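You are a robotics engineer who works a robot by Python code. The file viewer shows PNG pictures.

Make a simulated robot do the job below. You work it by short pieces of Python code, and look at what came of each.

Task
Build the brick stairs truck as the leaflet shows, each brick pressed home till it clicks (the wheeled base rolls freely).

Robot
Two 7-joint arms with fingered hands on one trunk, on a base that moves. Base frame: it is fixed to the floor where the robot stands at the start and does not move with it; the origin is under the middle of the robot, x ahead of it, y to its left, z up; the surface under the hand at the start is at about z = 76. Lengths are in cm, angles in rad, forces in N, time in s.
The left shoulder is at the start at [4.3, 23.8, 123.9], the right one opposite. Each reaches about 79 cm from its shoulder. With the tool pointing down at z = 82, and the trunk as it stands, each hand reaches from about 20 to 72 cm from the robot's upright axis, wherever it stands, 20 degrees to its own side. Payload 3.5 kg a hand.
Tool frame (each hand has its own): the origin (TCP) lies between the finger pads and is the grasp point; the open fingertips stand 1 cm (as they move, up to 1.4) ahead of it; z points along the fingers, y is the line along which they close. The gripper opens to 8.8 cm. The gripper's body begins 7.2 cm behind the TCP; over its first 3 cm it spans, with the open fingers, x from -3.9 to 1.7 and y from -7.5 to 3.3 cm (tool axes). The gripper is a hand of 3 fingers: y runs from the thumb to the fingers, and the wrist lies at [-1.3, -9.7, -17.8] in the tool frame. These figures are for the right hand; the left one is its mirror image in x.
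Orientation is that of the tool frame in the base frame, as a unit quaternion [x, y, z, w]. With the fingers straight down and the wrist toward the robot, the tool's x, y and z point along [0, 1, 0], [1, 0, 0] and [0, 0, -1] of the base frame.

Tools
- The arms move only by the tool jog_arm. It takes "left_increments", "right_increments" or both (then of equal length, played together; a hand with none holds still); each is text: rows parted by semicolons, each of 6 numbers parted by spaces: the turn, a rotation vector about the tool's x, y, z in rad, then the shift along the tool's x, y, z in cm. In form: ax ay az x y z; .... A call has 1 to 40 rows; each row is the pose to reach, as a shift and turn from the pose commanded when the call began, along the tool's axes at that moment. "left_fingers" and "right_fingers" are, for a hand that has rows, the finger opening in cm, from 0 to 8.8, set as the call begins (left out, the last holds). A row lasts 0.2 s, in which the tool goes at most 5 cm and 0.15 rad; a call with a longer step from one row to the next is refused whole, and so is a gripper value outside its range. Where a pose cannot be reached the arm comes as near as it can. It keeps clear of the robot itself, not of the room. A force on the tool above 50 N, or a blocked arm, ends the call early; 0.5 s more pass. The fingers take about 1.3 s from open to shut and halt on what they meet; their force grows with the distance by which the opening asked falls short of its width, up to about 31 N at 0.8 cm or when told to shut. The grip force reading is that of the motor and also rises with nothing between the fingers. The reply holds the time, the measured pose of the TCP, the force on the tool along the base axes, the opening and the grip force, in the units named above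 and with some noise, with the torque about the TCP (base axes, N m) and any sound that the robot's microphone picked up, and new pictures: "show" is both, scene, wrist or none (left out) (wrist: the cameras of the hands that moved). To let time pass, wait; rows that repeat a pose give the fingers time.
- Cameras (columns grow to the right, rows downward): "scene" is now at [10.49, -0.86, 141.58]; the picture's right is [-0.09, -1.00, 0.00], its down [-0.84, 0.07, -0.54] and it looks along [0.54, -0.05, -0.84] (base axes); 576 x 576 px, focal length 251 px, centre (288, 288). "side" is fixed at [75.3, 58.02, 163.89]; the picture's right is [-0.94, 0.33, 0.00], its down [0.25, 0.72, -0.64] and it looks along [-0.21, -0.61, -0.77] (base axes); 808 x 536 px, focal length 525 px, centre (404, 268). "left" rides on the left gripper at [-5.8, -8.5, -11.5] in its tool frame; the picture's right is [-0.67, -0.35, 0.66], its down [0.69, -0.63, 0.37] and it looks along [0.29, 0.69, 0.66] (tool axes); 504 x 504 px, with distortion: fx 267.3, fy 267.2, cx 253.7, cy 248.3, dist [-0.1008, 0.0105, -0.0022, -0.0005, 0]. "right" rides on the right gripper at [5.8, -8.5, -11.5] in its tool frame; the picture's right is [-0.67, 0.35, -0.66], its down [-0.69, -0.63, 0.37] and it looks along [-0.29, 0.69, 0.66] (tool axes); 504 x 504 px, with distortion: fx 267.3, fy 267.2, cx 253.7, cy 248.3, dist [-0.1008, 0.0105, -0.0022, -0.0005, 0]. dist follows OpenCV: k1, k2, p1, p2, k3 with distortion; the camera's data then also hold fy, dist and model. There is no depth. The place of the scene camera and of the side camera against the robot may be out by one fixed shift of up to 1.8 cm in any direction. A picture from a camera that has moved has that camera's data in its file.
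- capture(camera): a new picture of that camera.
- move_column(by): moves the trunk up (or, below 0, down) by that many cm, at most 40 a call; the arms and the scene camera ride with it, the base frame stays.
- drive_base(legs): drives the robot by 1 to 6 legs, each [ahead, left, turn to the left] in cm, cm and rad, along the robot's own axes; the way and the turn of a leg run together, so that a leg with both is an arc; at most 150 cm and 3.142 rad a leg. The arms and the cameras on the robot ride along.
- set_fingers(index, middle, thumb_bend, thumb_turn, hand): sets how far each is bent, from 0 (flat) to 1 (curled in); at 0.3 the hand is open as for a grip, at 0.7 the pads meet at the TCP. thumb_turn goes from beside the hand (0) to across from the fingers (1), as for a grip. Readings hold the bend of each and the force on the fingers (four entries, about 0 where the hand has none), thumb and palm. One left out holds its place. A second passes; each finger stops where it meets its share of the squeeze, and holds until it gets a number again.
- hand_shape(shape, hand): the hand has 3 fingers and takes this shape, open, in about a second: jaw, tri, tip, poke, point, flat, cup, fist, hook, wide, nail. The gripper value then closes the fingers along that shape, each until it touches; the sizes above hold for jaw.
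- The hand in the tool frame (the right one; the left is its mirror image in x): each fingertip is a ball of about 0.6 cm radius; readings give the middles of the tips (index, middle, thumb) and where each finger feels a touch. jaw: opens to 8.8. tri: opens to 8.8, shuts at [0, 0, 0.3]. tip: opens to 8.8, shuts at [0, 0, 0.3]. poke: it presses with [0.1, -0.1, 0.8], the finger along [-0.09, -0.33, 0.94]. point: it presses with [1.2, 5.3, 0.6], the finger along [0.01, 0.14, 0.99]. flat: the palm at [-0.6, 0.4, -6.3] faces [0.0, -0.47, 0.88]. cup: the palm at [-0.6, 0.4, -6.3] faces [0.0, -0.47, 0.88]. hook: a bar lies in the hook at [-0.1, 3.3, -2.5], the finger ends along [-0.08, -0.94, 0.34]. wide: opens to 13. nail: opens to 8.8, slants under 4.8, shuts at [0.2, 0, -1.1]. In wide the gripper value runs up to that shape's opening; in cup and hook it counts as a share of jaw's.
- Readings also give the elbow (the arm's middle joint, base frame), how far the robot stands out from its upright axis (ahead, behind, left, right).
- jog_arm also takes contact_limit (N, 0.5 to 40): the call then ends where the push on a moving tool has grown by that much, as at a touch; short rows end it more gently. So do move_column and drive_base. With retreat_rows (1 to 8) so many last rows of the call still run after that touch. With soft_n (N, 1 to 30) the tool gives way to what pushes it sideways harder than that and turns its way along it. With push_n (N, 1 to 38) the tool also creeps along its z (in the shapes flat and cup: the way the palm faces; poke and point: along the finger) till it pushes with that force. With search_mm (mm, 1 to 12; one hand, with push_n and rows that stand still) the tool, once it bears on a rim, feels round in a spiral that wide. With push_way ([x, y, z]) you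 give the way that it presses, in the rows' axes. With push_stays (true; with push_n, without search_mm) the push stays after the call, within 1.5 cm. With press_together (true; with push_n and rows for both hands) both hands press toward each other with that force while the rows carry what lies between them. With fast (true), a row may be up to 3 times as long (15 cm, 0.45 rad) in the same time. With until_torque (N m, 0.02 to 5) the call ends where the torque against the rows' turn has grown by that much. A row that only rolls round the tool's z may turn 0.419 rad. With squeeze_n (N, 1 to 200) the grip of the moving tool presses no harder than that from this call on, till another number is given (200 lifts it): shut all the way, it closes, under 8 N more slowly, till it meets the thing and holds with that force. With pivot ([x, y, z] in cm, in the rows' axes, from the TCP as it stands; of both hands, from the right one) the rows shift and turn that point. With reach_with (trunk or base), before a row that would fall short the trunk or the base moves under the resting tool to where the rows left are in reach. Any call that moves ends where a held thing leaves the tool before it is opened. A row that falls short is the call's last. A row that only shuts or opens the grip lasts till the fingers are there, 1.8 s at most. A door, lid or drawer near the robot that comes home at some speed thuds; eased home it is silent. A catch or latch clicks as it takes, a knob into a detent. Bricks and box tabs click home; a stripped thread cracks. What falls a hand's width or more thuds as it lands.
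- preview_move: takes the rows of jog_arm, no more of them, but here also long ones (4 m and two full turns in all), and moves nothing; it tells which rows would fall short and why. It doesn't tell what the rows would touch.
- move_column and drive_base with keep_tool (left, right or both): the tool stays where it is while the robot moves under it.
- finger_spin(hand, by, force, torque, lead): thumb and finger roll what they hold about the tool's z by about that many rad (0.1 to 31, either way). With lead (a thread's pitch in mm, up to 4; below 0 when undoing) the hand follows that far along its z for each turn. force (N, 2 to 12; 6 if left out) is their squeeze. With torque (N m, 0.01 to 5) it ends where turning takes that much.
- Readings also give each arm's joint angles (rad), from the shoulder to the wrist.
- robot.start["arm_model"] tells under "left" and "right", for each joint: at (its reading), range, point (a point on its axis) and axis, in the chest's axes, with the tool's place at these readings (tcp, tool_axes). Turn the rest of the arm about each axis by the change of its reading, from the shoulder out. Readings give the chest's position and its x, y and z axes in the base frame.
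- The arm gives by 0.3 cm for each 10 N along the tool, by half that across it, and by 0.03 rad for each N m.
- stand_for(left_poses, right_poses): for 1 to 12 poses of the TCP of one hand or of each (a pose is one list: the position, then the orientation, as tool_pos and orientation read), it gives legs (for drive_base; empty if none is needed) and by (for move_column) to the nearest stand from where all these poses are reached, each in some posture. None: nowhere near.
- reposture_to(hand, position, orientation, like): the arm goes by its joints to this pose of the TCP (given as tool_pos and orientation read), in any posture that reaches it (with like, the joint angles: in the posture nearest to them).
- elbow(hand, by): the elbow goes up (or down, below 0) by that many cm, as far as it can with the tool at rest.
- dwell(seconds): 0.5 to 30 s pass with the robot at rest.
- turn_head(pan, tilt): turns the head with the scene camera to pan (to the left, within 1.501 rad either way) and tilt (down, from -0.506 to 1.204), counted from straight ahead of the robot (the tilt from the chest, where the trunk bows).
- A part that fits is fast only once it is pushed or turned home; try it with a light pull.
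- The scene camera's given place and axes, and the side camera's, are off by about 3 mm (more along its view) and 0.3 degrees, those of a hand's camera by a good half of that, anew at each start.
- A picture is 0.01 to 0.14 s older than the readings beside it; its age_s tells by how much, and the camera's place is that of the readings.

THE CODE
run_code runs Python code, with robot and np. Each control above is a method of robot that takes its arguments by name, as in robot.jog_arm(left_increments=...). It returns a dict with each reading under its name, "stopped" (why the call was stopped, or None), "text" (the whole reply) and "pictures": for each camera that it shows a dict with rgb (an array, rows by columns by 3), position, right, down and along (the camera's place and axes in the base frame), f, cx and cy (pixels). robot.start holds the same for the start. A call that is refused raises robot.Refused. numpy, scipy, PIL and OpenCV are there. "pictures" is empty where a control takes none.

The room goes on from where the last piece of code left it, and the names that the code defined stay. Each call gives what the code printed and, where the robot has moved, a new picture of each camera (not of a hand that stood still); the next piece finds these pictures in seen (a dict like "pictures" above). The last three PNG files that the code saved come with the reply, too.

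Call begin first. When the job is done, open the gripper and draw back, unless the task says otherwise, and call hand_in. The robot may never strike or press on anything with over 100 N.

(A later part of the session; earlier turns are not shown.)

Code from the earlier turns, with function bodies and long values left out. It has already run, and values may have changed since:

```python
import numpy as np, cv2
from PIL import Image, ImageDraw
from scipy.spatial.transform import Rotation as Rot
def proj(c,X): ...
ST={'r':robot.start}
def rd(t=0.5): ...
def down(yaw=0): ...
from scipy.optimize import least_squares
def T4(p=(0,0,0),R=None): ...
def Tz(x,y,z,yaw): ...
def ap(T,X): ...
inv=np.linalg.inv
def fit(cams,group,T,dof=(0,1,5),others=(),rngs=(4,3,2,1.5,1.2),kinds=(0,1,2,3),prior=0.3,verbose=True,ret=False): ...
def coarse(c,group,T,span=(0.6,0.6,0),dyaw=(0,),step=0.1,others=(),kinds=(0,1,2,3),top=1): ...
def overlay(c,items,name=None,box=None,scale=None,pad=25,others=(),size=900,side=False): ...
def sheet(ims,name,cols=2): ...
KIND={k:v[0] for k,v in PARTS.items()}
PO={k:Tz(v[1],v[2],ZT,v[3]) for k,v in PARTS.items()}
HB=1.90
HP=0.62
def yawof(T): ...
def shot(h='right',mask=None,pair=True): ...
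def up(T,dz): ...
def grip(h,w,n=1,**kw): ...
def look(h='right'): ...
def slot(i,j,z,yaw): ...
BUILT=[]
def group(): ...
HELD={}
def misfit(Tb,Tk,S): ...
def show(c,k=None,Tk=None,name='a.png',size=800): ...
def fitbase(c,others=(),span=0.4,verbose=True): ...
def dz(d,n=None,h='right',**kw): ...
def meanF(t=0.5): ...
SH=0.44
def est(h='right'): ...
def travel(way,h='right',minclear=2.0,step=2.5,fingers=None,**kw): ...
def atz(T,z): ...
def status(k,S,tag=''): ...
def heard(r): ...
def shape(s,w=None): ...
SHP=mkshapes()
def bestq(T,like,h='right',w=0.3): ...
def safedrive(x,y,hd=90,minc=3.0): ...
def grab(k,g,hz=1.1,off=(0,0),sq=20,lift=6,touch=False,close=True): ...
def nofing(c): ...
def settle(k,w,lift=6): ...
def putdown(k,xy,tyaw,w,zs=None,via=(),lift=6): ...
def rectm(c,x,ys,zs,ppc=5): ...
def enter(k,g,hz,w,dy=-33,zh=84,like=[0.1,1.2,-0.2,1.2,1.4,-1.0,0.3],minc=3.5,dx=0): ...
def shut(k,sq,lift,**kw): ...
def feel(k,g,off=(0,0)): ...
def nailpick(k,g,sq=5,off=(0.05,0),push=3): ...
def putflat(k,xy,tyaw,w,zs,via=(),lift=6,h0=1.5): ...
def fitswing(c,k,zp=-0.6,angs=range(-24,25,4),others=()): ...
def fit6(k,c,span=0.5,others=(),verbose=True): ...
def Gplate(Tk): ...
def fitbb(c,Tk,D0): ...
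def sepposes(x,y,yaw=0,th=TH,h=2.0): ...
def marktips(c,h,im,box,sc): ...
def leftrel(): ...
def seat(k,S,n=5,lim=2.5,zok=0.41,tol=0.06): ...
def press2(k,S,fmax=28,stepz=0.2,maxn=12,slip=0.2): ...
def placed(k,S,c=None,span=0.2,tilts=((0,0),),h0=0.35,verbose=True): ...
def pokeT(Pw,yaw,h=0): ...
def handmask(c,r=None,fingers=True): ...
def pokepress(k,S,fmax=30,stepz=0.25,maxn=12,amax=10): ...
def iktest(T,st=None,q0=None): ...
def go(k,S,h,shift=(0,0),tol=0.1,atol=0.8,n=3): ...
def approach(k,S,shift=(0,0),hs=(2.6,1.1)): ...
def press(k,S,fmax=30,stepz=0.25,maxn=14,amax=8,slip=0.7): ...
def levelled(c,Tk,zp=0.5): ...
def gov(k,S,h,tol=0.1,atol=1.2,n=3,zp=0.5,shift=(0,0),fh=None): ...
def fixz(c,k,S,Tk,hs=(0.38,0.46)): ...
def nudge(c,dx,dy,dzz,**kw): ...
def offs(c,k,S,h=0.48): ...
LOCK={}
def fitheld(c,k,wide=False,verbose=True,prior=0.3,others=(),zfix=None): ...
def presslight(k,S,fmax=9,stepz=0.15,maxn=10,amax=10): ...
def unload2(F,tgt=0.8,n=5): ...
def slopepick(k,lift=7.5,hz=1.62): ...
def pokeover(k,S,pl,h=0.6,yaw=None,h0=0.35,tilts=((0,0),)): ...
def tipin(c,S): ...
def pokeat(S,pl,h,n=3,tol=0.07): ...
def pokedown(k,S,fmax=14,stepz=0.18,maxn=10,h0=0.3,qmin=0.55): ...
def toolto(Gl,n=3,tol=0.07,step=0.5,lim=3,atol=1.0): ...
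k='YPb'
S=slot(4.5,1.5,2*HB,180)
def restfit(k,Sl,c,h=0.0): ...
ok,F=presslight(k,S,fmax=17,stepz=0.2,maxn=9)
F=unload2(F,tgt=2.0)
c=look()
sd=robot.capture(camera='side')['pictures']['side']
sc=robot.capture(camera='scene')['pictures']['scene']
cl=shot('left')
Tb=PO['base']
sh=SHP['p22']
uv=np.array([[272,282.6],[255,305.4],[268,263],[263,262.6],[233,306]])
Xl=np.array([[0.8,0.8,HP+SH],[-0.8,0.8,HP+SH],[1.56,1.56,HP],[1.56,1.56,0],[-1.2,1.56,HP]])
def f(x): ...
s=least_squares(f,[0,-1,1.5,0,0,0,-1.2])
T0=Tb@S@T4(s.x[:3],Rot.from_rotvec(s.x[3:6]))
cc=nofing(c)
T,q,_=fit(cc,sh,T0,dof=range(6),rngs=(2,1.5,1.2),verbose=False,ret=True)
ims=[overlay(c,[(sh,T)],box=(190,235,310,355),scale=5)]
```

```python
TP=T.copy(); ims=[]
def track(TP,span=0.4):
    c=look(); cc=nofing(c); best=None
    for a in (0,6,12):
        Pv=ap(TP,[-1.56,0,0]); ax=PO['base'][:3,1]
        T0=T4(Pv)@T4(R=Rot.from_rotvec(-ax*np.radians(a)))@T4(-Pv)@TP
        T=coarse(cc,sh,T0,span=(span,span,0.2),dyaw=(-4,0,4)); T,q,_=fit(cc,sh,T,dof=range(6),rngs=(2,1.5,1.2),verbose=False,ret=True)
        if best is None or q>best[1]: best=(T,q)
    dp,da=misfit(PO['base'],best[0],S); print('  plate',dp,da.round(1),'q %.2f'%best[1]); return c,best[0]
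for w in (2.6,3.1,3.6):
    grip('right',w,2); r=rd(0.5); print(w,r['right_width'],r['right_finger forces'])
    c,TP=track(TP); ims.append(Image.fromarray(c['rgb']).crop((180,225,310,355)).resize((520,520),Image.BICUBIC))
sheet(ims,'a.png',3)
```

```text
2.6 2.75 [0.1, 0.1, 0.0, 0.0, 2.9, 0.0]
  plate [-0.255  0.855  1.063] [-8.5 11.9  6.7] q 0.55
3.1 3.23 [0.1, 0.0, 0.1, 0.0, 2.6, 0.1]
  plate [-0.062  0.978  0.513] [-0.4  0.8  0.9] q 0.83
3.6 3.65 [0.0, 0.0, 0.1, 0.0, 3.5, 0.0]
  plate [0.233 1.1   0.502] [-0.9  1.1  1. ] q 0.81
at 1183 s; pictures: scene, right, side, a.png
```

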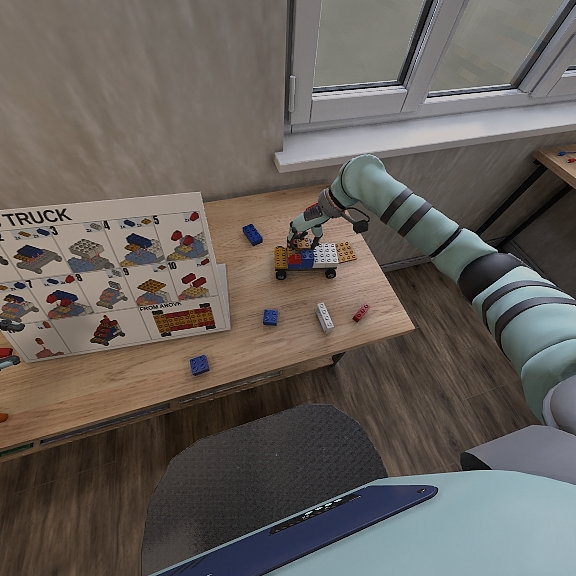

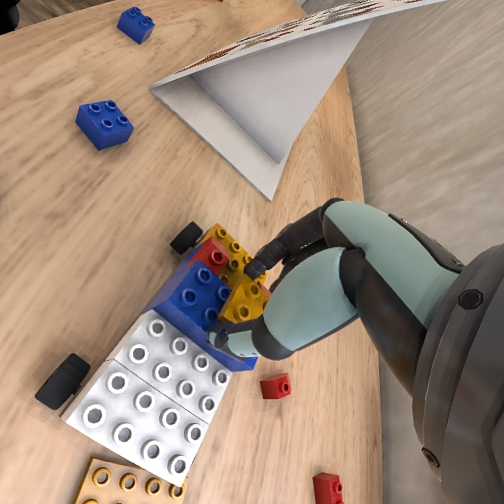

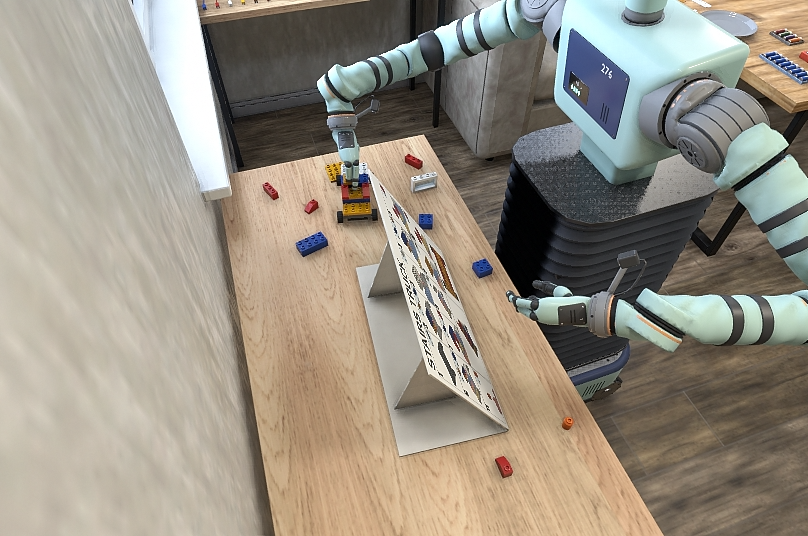

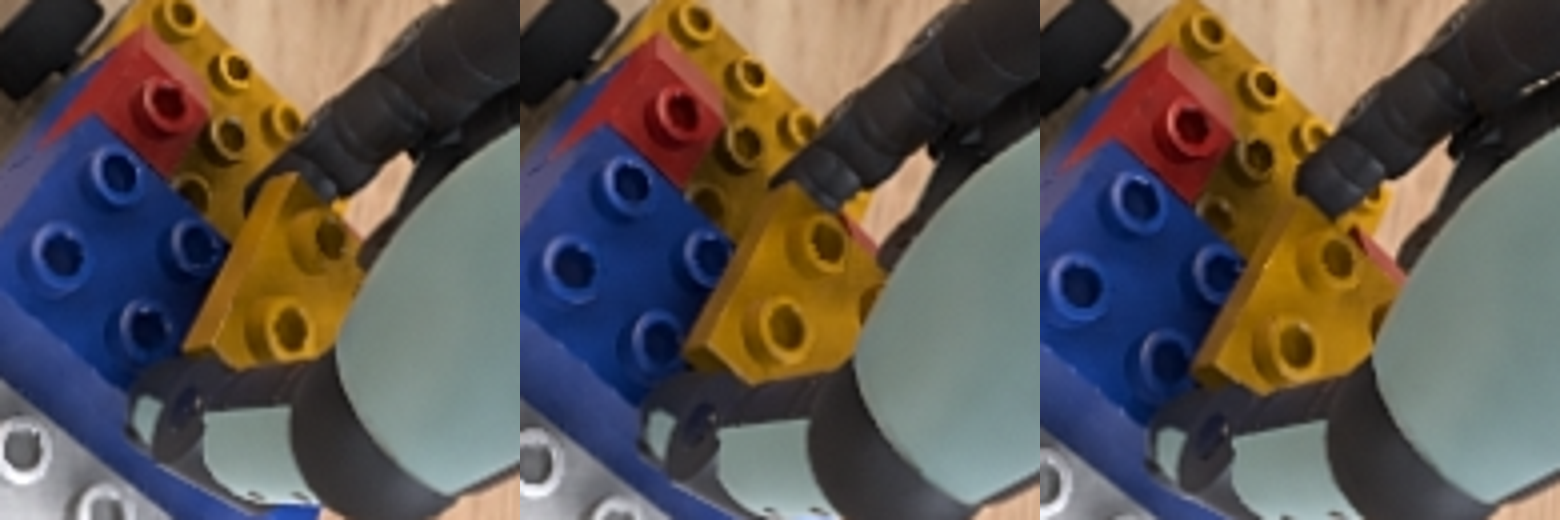

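```python
dz(-0.25,2); r=rd(0.5); print(r['right_finger forces']); grip('right',4.3); dz(-2.5,5)
c=look(); fitbase(c,[(sh,TP)],1.2)
Sl=inv(PO['base'])@TP; Sl=Tz(Sl[0,3],Sl[1,3],2*HB+0.46,yawof(Sl)); Sl=restfit(k,Sl,c); Sl=restfit(k,Sl,c)
overlay(c,[(group(),PO['base']),(SHP['p22'],PO['base']@Sl)],'a.png',box=(150,230,290,370),scale=5,side=True)
```

```text
[0.1, 0.1, 0.0, 0.0, 0.9, 0.1]
base p=[ 56.252 -34.749  78.841] yaw=-103.57 pitch=0.00 roll=0.00 q 0.72 moved [-0.392 -1.1    0.026]
  rest p=[-0.794  1.014  4.26 ] yaw=-179.50 pitch=0.00 roll=0.00 q 0.83
  rest p=[-0.794  1.014  4.26 ] yaw=-179.50 pitch=0.00 roll=0.00 q 0.83
at 1187 s; pictures: scene, right, side, a.png
```

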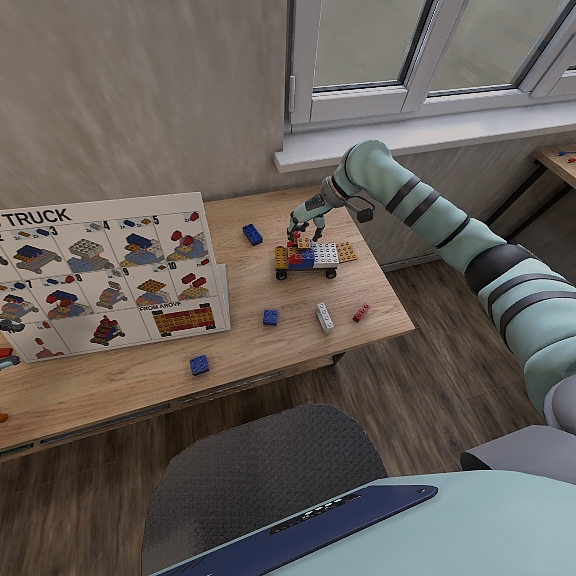

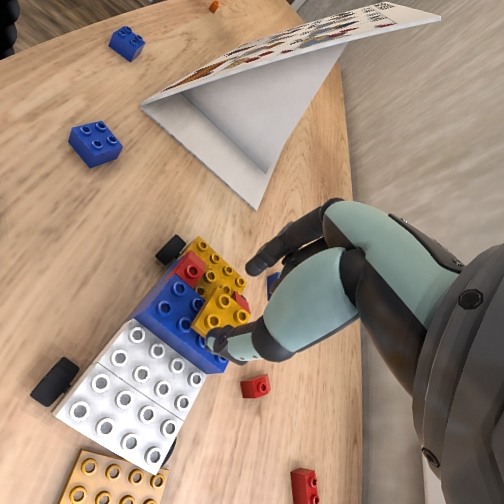

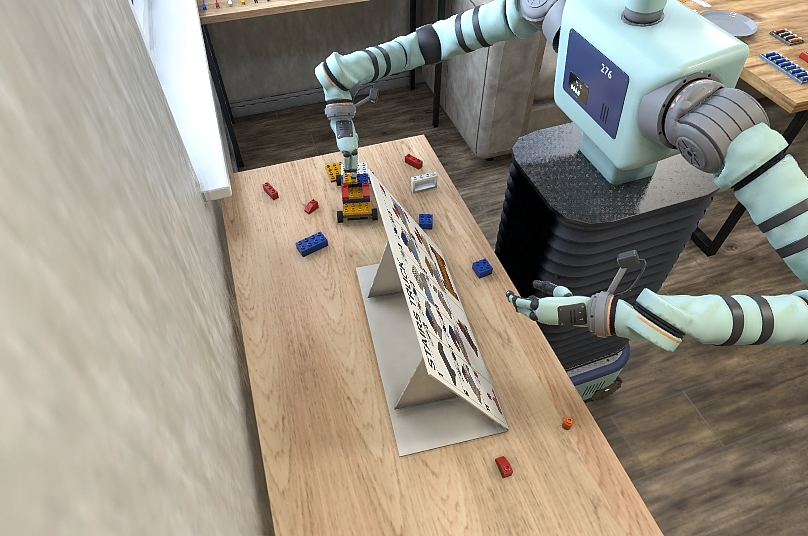

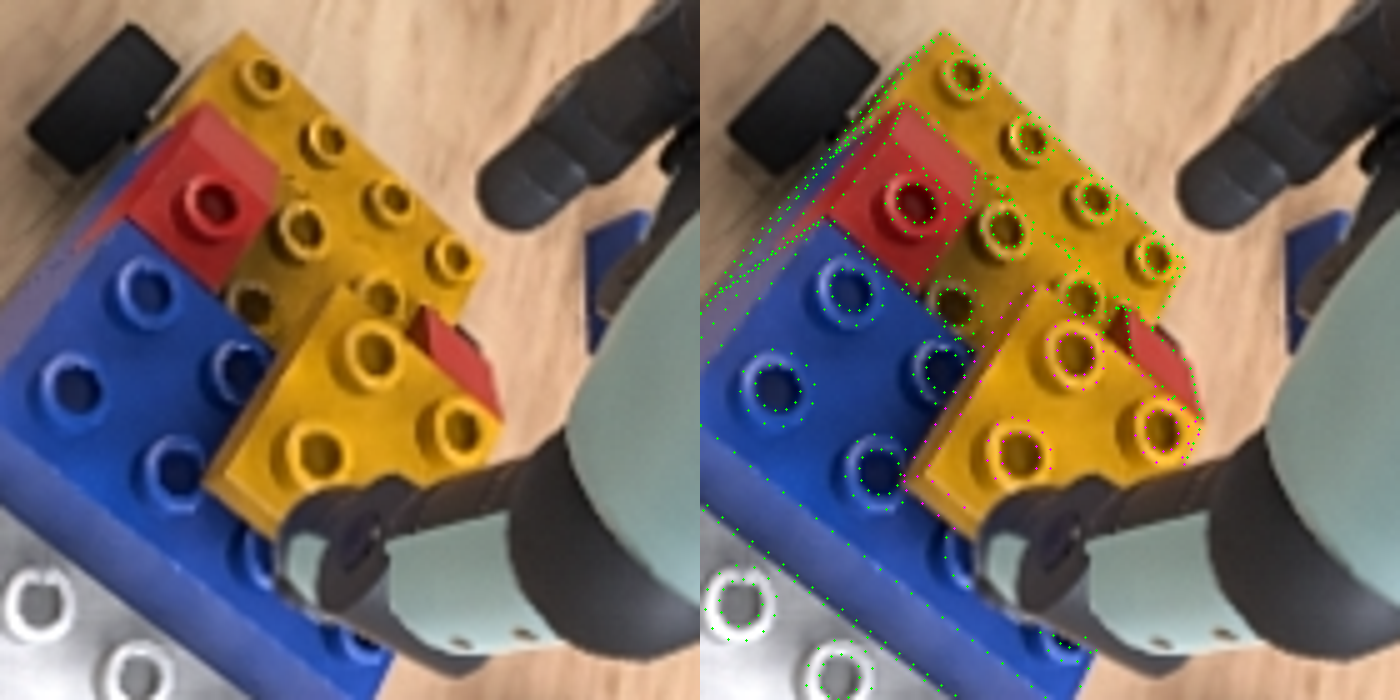

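```python
dz(-1,2); shape('nail',4.1)
Hl=T4((0,0,-0.1))@T4(R=down(0))@T4((-0.05,0,0))
c=toolto(up(Sl,1.2)@Hl,n=1); Sl=restfit(k,Sl,c)
c=toolto(Sl@Hl,n=3,tol=0.06); Sl=restfit(k,Sl,c); F=meanF()
HELD[k]=inv(c['tool'])@PO['base']@Sl; print('plate in tool',HELD[k][:3,3])
grip('right',0,squeeze_n=5)
for i in range(5):
    F=meanF()
    if ST['r']['right_finger forces'][4]>3.5: break
print(ST['r']['right_width'],ST['r'].get('right_touch'))
c,Tk,dp,da=status(k,S)
overlay(c,[(group(),PO['base']),(SHP['p22'],Tk)],'a.png',box=(160,230,290,360),scale=5.4,side=True)
```

```text
toolto [ 0.901 -0.636 -3.038] [-0.5 -1.  -0.2] q 0.68
   toolto [-0.011  0.049 -0.006]
  rest p=[-0.783  1.008  4.26 ] yaw=-179.65 pitch=0.00 roll=0.00 q 0.82
   toolto [-0.018  0.041 -1.208] [-0.3 -0.3  0.1] q 0.63
   toolto [ 0.082 -0.002  0.008] [ 0.5 -0.1  0.1] q 0.62
   toolto [-0.034 -0.069 -0.052] [-0.1  0.  -0.4] q 0.60
   toolto [-0.068 -0.003  0.036]
  rest p=[-0.781  1.013  4.26 ] yaw=-179.57 pitch=0.00 roll=0.00 q 0.79
  F [-0.09, 0.01, 0.19] M [0.0, 0.01, 0.01] fingers [0.0, 0.1, 0.0, 0.0, 0.0, 0.0] 
plate in tool [ 0.11  -0.02  -0.136]
  F [0.15, 0.28, 1.11] M [-0.03, 0.0, 0.02] fingers [6.2, 0.0, 0.1, 0.0, 6.3, 0.0] 
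2.54 [[0.07, 1.54, -0.95], None, [0.03, -1.73, -0.8]]
    misfit [-0.655  0.927  0.523] [0.06 0.37 0.93] held [ 0.152 -0.109 -0.191] q 0.82 0.69
at 1198 s; pictures: scene, right, side, a.png
```

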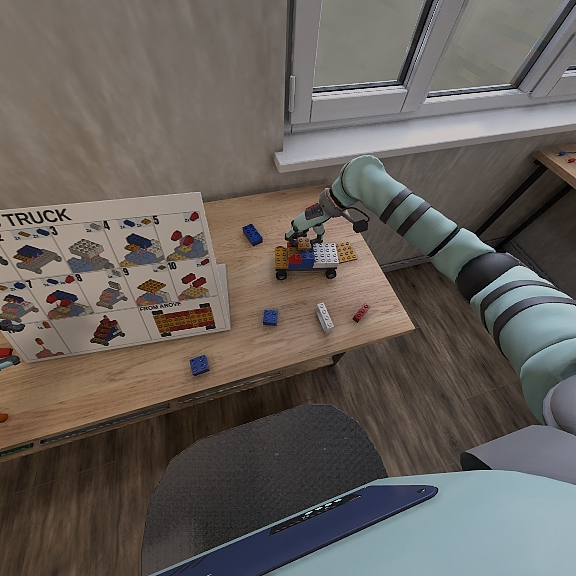

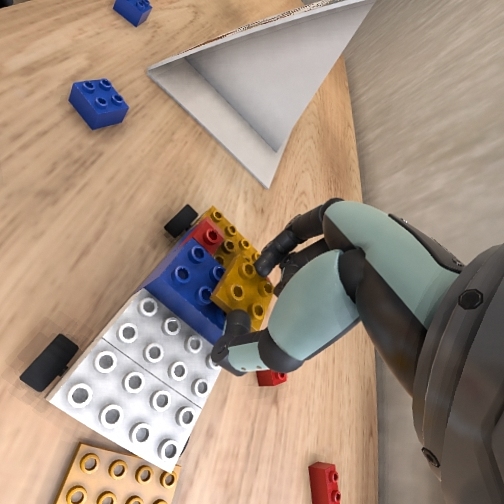

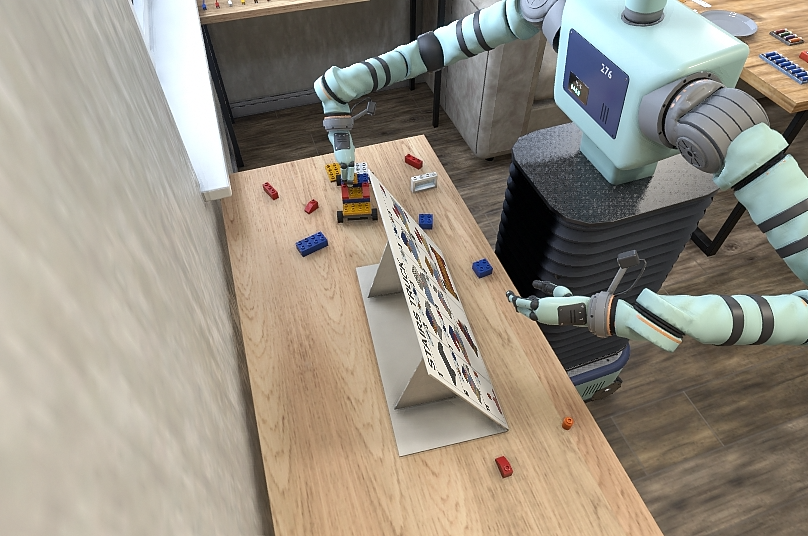

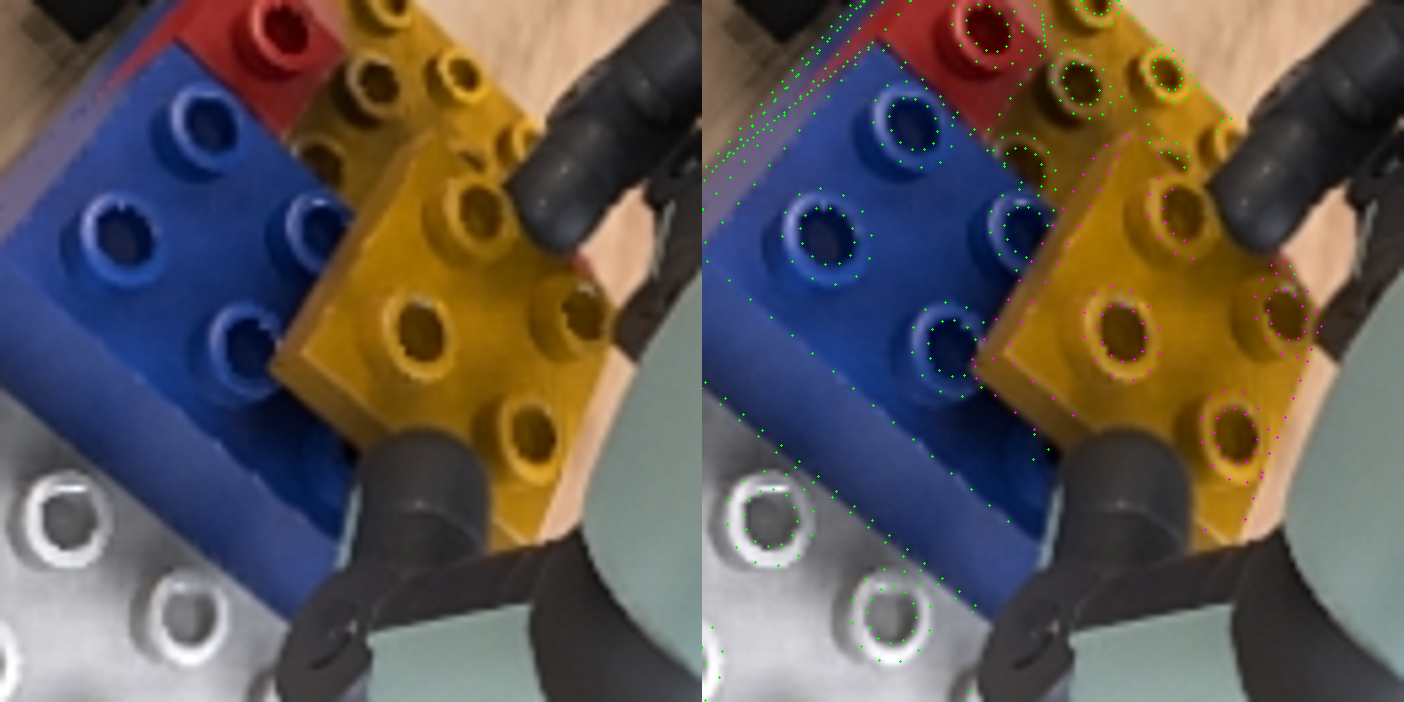

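```python
dz(-0.55,3); c=look(); Tk=fitswing(c,k,angs=(-8,0,8)); print(ST['r']['right_width'],ST['r'].get('right_touch'))
SHF=(0.07,-0.035)
c,Tk,Tb=gov(k,S,0.9,tol=0.05,n=4,shift=SHF,atol=2.5)
for i in range(7):
    r=dz(0.13,2); F=meanF(); c,Tk,dp,da=status(k,S)
    if F[2]>2.5 or ST['qk']<0.6: break
overlay(c,[(group(),PO['base']),(SHP['p22'],Tk)],'a.png',box=(160,230,290,360),scale=5.4,side=True); print(ST['r']['right_width'],ST['r'].get('right_touch'))
```

```text
held YPb in tool [ 0.143 -0.091 -0.049] up [ 0.051 -0.091 -0.995] change [0.    0.    0.001] [ 0.03 -0.08 -0.05] q 0.82
2.55 [[0.14, 1.52, -0.79], None, [-0.05, -1.59, -0.4]]
  gov [-0.703  0.956  0.939] [0.03 5.13 1.07] swing 2.9 q 0.81 0.68 held [ 0.141 -0.088 -0.046] 2.55
  gov [-0.035 -0.004  0.909] [ 0.02 -0.35 -0.19] swing 4.0 q 0.83 0.70 held [ 0.141 -0.127 -0.07 ] 2.46
  F [-0.07, -0.26, -0.09] M [-0.01, 0.0, 0.0] fingers [5.8, 0.0, 0.1, 0.0, 5.9, 0.0] 
    misfit [0.144 0.016 0.785] [4.43 0.48 1.42] held [ 0.125 -0.151 -0.047] q 0.81 0.71
  F [-0.01, 0.02, 0.05] M [0.0, 0.0, 0.0] fingers [5.8, 0.0, 0.1, 0.0, 6.0, 0.0] 
    misfit [ 0.105 -0.028  0.615] [3.27 0.97 1.6 ] held [ 0.128 -0.136 -0.048] q 0.84 0.72
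  F [-0.44, -0.11, 0.75] M [0.01, -0.01, 0.0] fingers [5.8, 0.1, 0.0, 0.0, 6.2, 0.0] 
    misfit [ 0.082 -0.049  0.506] [-0.44  1.75  0.45] held [ 0.164 -0.117 -0.053] q 0.83 0.71
  F [0.58, -0.62, 3.17] M [-0.01, 0.03, 0.0] fingers [6.8, 0.0, 0.1, 0.0, 7.4, 0.0] 
    misfit [ 0.084 -0.04   0.464] [ 0.32  1.64 -0.06] held [ 0.134 -0.114 -0.06 ] q 0.83 0.69
2.51 [[0.04, 1.4, -0.71], None, [-0.18, -1.74, -0.5]]
at 1206 s; pictures: scene, right, side, a.png
```

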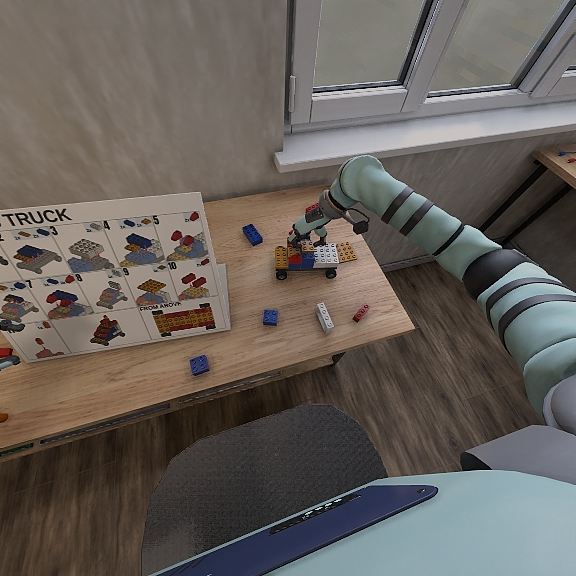

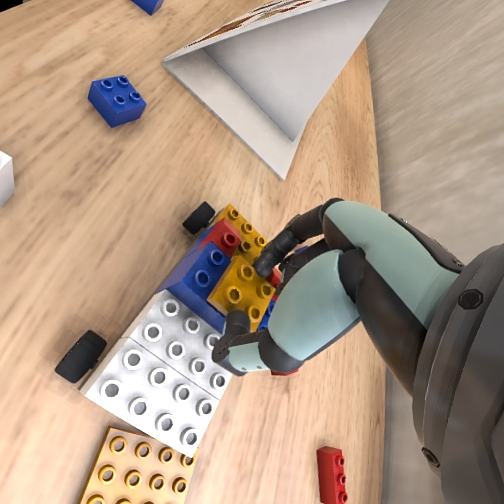

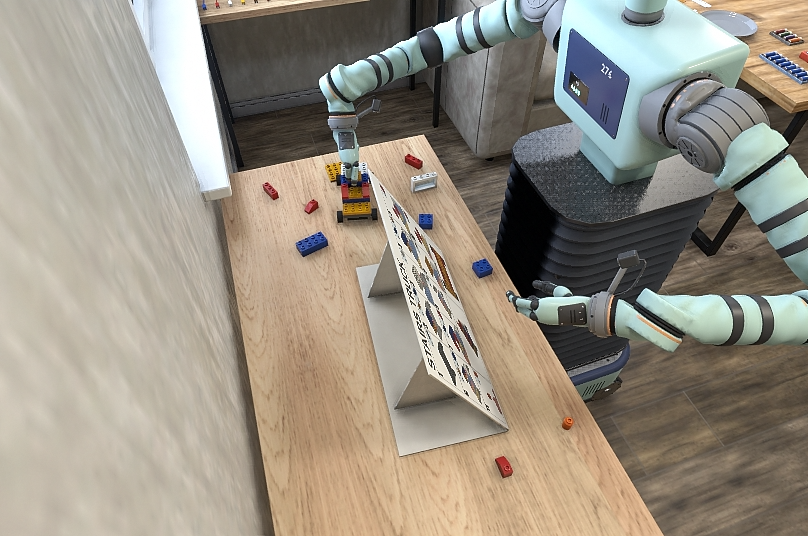

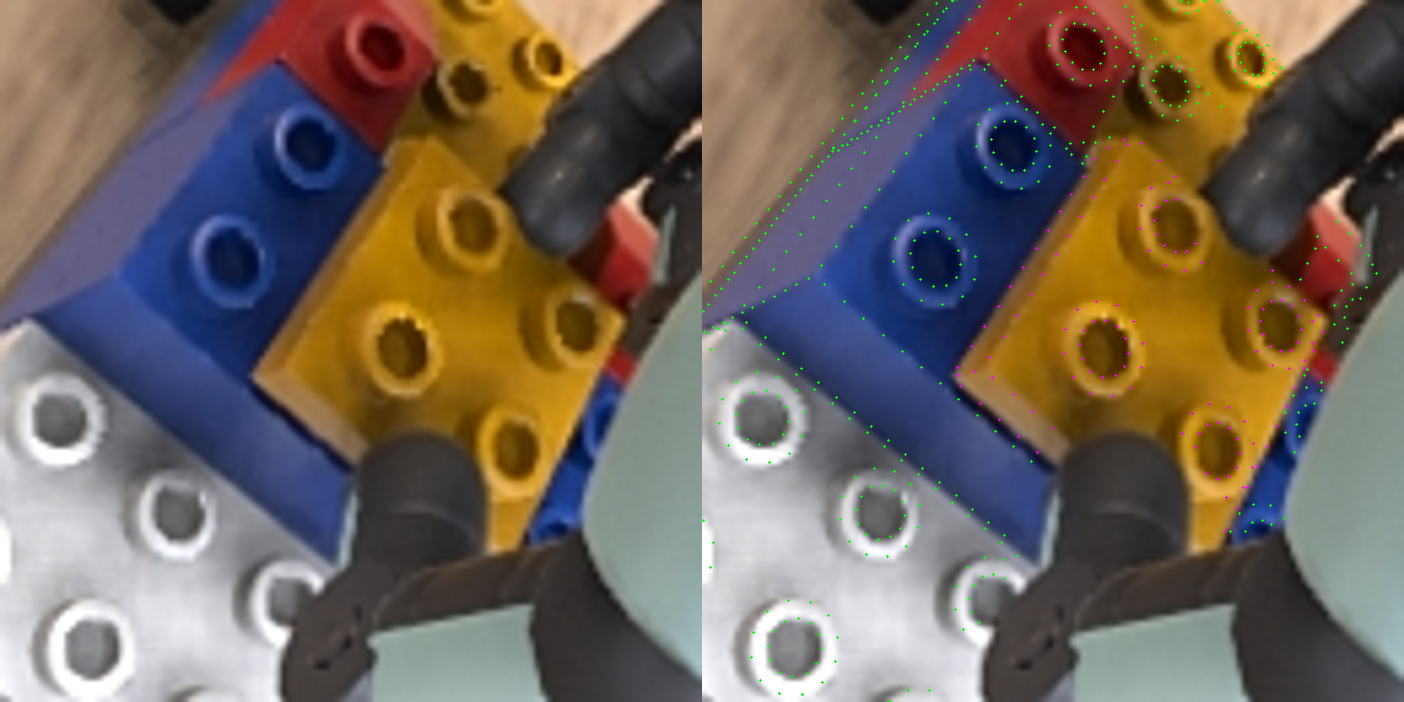

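```python
ok=False
for i in range(9):
    r=dz(0.2,2); ok|=heard(r); F=meanF(); ok|=heard(ST['r']); c,Tk,dp,da=status(k,S); print(ST['r']['right_width'],ST['r'].get('right_touch'))
    if ok or F[2]>15 or ST['r']['right_width']>2.95 or np.abs(da).max()>9 or ST['qk']<0.6: break
print(ok)
if ok:
    F=unload2(F,tgt=2.0); grip('right',3.6,2); dz(-4,6)
    c,T,dp,da=placed(k,S,h0=0.0); BUILT.append((k,S)); show(c,size=700)
else:
    overlay(c,[(group(),PO['base']),(SHP['p22'],Tk)],'a.png',box=(160,230,290,360),scale=5.4,side=True)
```

```text
F [0.85, 0.16, 6.64] M [-0.01, 0.02, -0.02] fingers [8.0, 0.0, 0.1, 0.0, 9.1, 0.1] 
    misfit [ 0.07  -0.034  0.408] [-0.85  2.14 -0.08] held [ 0.13  -0.093 -0.114] q 0.81 0.71
2.54 [[-0.01, 1.49, -0.65], None, [-0.12, -1.69, -0.58]]
  F [0.7, 0.0, 5.93] M [-0.03, -0.02, -0.03] fingers [7.4, 0.0, 0.0, 0.0, 8.8, 0.0] 
    misfit [ 0.076 -0.049  0.364] [-0.91  5.38 -0.03] held [ 0.139 -0.091 -0.242] q 0.78 0.71
2.54 [[0.21, 1.36, -1.03], None, [-0.15, -1.7, -0.59]]
  F [0.74, -0.29, 7.1] M [-0.02, 0.03, -0.05] fingers [7.8, 0.0, 0.0, 0.1, 9.2, 0.0] 
    misfit [ 0.068 -0.041  0.34 ] [-1.    6.04 -0.29] held [ 0.13  -0.082 -0.255] q 0.78 0.70
2.54 [[0.21, 1.44, -0.94], None, [-0.1, -1.71, -0.55]]
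  F [-1.29, 0.36, 10.45] M [-0.04, 0.01, -0.01] fingers [8.1, 0.1, 0.0, 0.1, 10.5, 0.0] 
    misfit [ 0.063 -0.048  0.31 ] [ 0.47  6.83 -0.2 ] held [ 0.146 -0.049 -0.338] q 0.76 0.71
2.65 [[0.26, 1.56, -1.05], None, [0.0, -1.68, -0.68]]
  F [0.32, -0.44, 12.72] M [-0.03, 0.04, -0.03] fingers [8.8, 0.0, 0.0, 0.0, 11.9, 0.1] 
    misfit [ 0.043 -0.041  0.278] [ 0.47  6.74 -0.06] held [ 0.104 -0.005 -0.359] q 0.81 0.69
2.7 [[0.25, 1.51, -1.15], None, [-0.07, -1.68, -0.85]]
  F [0.33, 0.08, 15.68] M [-0.03, 0.06, -0.02] fingers [11.4, 0.0, 0.1, 0.0, 12.9, 0.0] 
    misfit [ 0.073 -0.046  0.283] [ 0.24  6.05 -0.18] held [ 0.121 -0.025 -0.44 ] q 0.74 0.70
2.76 [[0.2, 1.48, -1.0], None, [0.04, -1.75, -0.89]]
False
at 1215 s; pictures: scene, right, side, a.png
```

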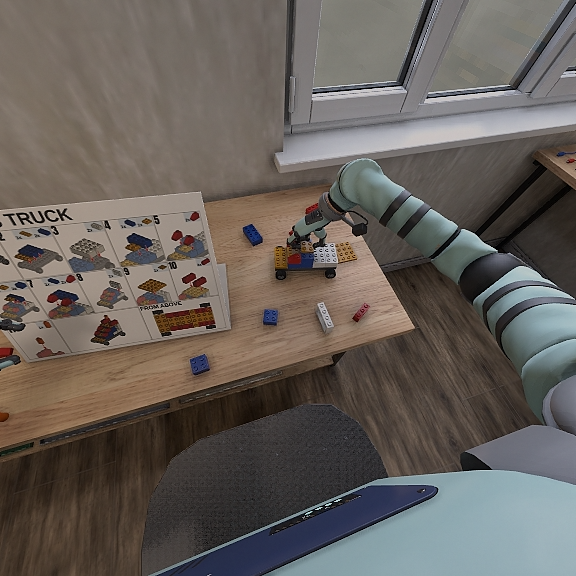

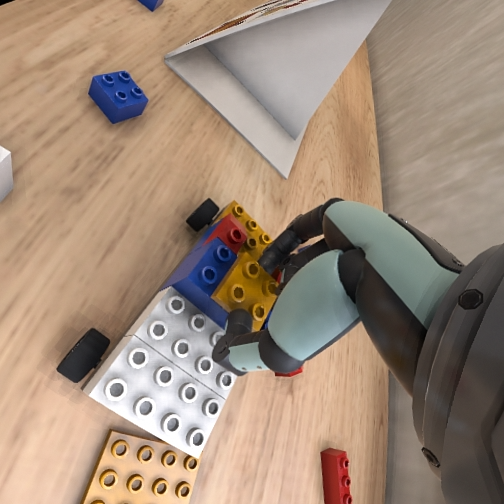

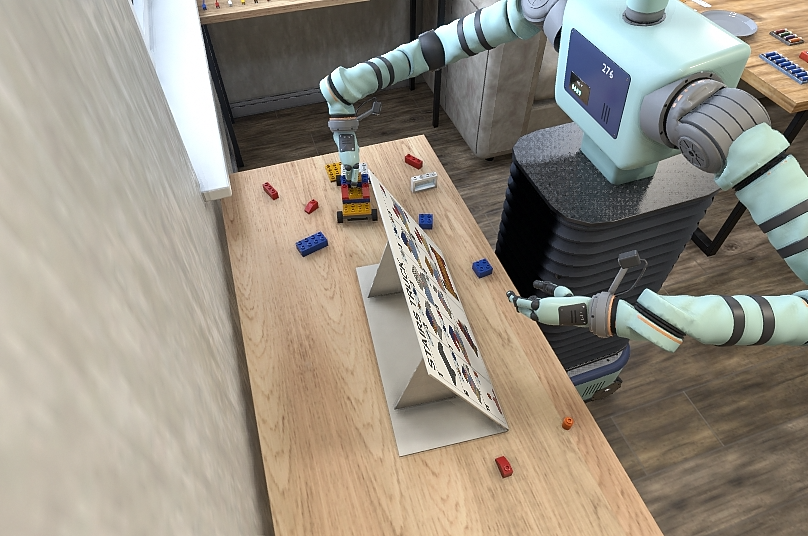

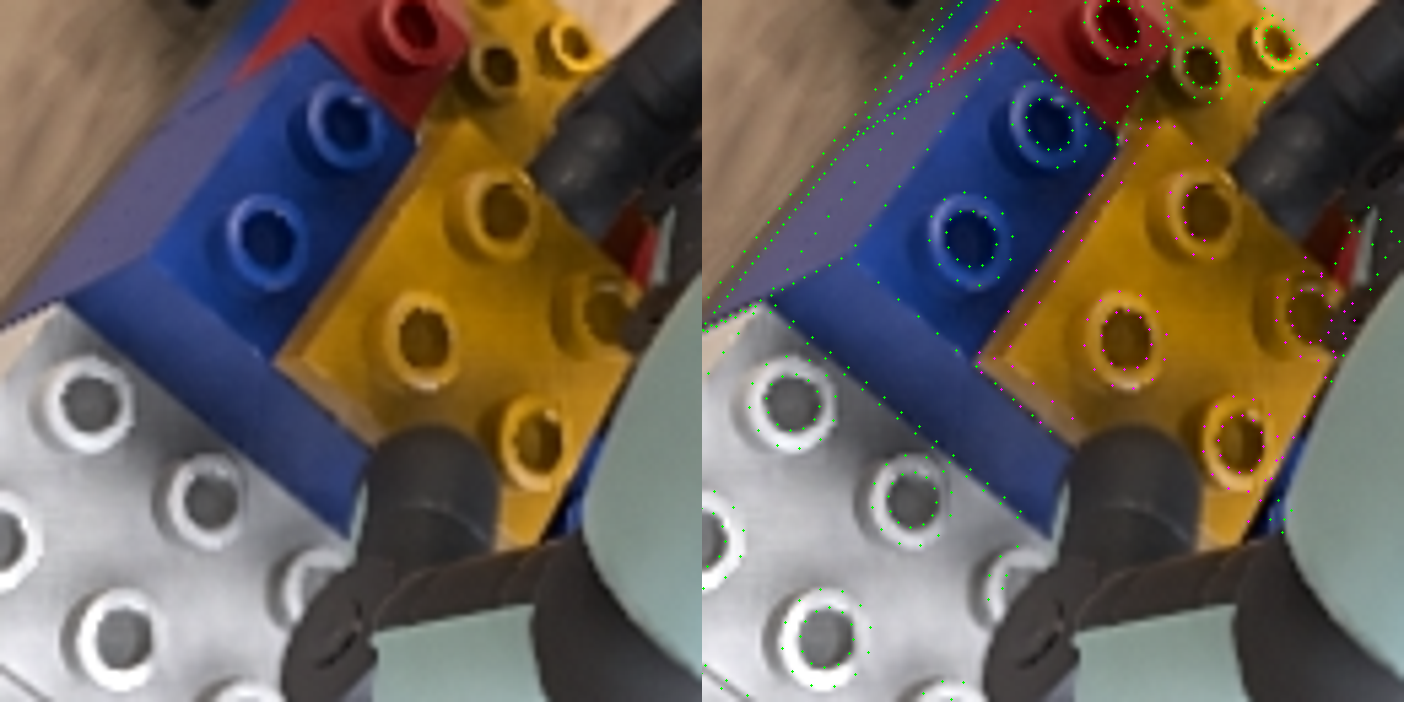

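```python
F=unload2(F,tgt=3.0); grip('right',3.6,2); r=rd(0.5); print(r['right_finger forces']); dz(-4,6)
c,T,dp,da=placed(k,S,h0=0.1,tilts=[(0,6),(0,2)])
shape('poke'); PK=np.array([0.1,0.12,0.97])
G=pokeT(ap(PO['base']@S,[-0.1,0,HP+0.2]),yawof(PO['base'])+90,2.5)
travel([atz(G,est()[2,3]),G],step=1.5)
pokeat(S,[0.12,0.0,HP+0.2],0.7)
c,T,dp,da=placed(k,S,h0=0.1,tilts=[(0,6),(0,2)])
overlay(c,[(group(),PO['base']),(SHP['p22'],T)],'a.png',box=(160,230,290,360),scale=5.4,side=True)
```

```text
F [-1.26, 0.4, 5.65] M [-0.01, 0.01, 0.0] fingers [7.8, 0.0, 0.0, 0.0, 8.0, 0.1] 
  F [-2.16, 0.31, 2.86] M [0.03, 0.0, -0.02] fingers [7.0, 0.1, 0.0, 0.0, 7.0, 0.1] 
[0.1, 0.0, 0.0, 0.0, 0.1, 0.0]
  placed YPb [ 0.043 -0.041  0.295] [0.04 6.54 0.11] q 0.82 0.74
path: leaflet 11.8 wall 27.6 table 11.2 ikerr 0.00 q [ 0.61  0.57 -0.38  1.95  0.95 -2.06  1.56]
travel -> [56.29, -34.84, 87.15] F [-0.1, -0.5, 0.6] q [ 0.71  0.75 -0.57  1.96  1.05 -1.97  1.71] clear [11.7, 18.0, 27.9, 15.6] 
   tip [ 0.031 -0.024  3.331] q 0.75
   tip [0.127 0.072 1.498] q 0.72
   tip [ 0.101 -0.005  1.579] q 0.72
  placed YPb [-0.034 -0.039  0.249] [0.13 5.56 0.13] q 0.92 0.76
at 1229 s; pictures: scene, right, side, a.png
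```

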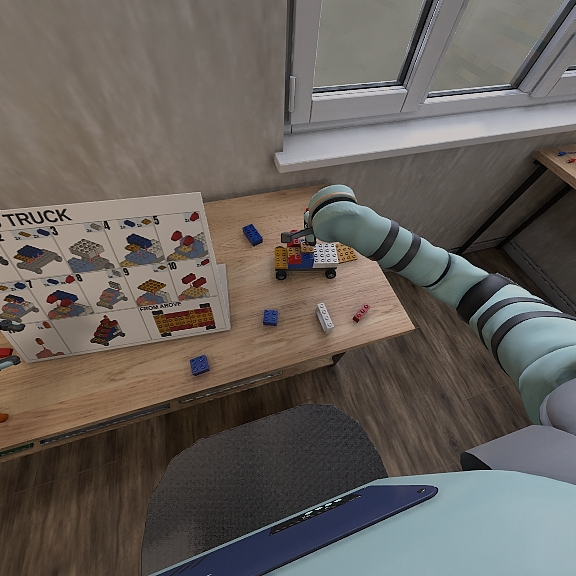

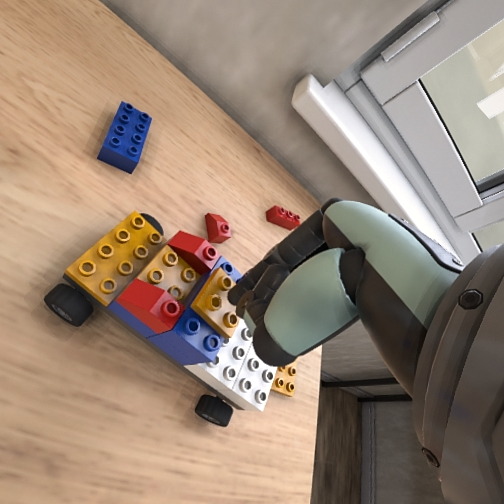

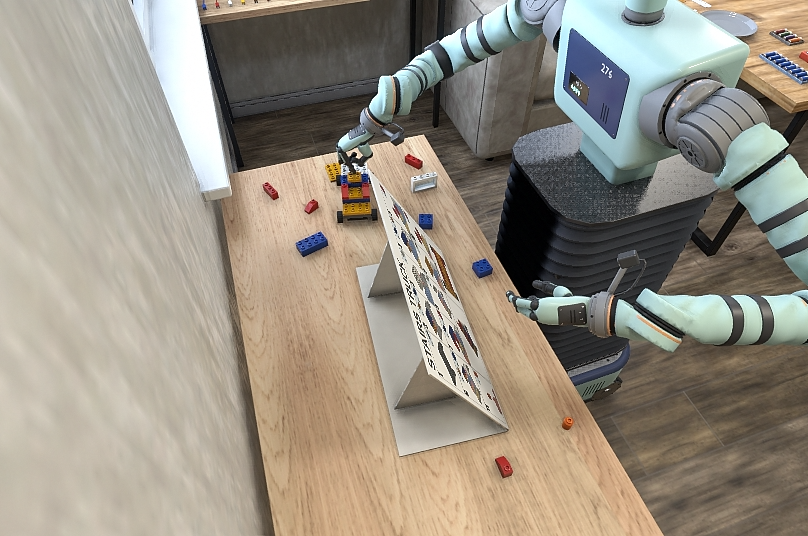

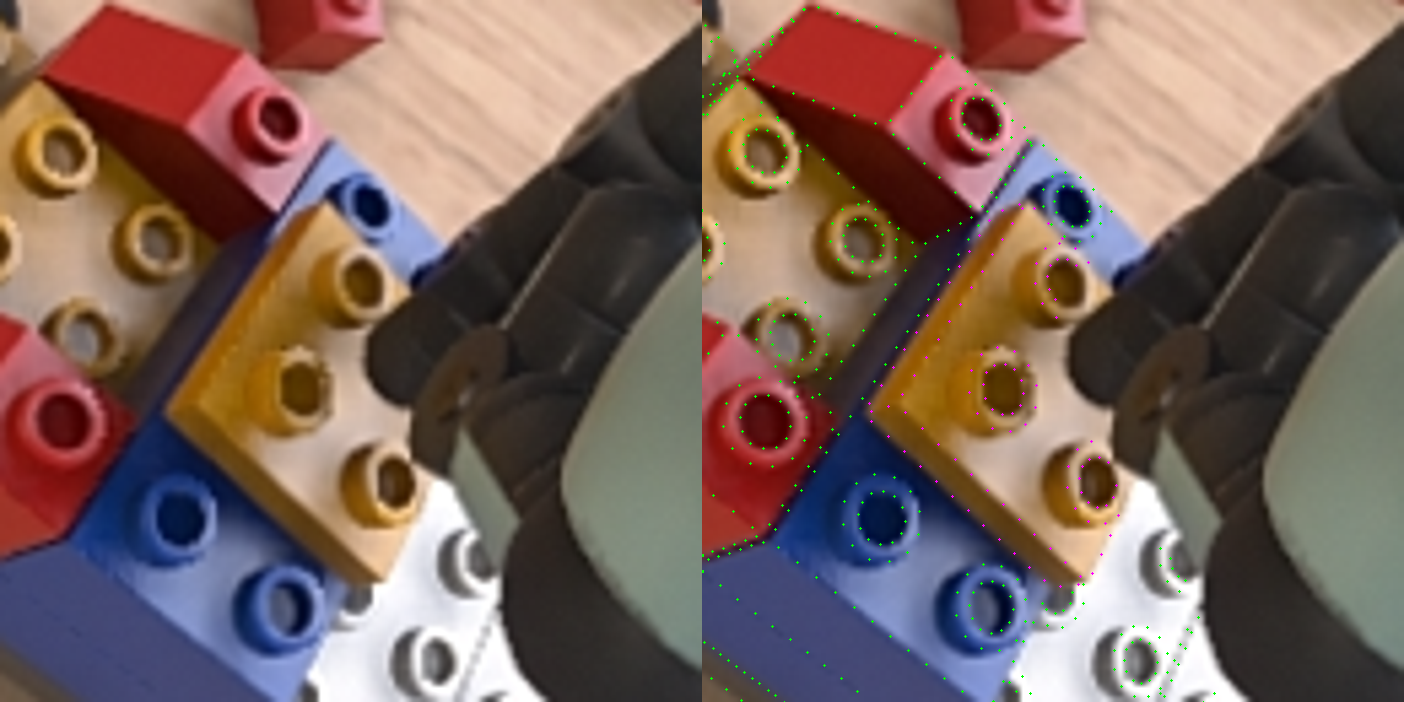

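```python
import inspect
ok,F=pokedown(k,S,fmax=18,h0=0.1)
print(ok,F)
c=look(); overlay(c,[(SHP[KIND[k]],PO[k])],'a.png',pad=80)
```

```text
>> ["stopped in row 8 (right hand): the force on the tool changed by as much as was asked; the commanded pose now lies on the row's line, as far along as the tool got"]
  F [0.19, -0.1, 1.4] M [0.02, 0.01, -0.02] fingers [1.6, 0.0, 0.0, 0.0, 0.1, 0.0] 
  F [0.74, 0.16, 3.0] M [0.01, 0.02, 0.01] fingers [4.3, 0.0, 0.1, 0.1, 0.0, 0.1] 
  placed YPb [-0.047 -0.036  0.256] [0.18 5.67 0.18] q 0.87 0.78
     tip [-0.    -0.057  0.931] [[0.47, 0.24, 0.7], None, None]
  F [-1.04, 0.1, 6.87] M [0.02, -0.03, -0.02] fingers [6.7, 0.0, 0.0, 0.1, 0.0, 0.0] 
  placed YPb [-0.035 -0.025  0.186] [-0.59  2.9  -0.08] q 0.87 0.76
     tip [ 0.04  -0.015  0.927] [[0.38, 0.32, 0.87], None, None]
  F [-1.5, 0.58, 8.01] M [0.02, -0.05, 0.01] fingers [8.4, 0.0, 0.0, 0.0, 0.0, 0.0] 
  placed YPb [-0.025 -0.03   0.114] [-1.44  0.18  0.18] q 0.89 0.78
     tip [ 0.05  -0.01   0.828] [[0.38, 0.21, 0.9], None, None]
  >> ['heard: click']
  F [-1.95, 0.64, 13.24] M [0.05, -0.04, 0.0] fingers [12.6, 0.1, 0.1, 0.0, 0.1, 0.0] 
  placed YPb [-0.031 -0.037  0.094] [0.29 0.35 0.38] q 0.86 0.77
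     tip [0.066 0.012 0.831] [[0.45, 0.27, 0.92], None, None]
True [-1.95  0.64 13.24]
at 1239 s; pictures: scene, right, side, a.png
```

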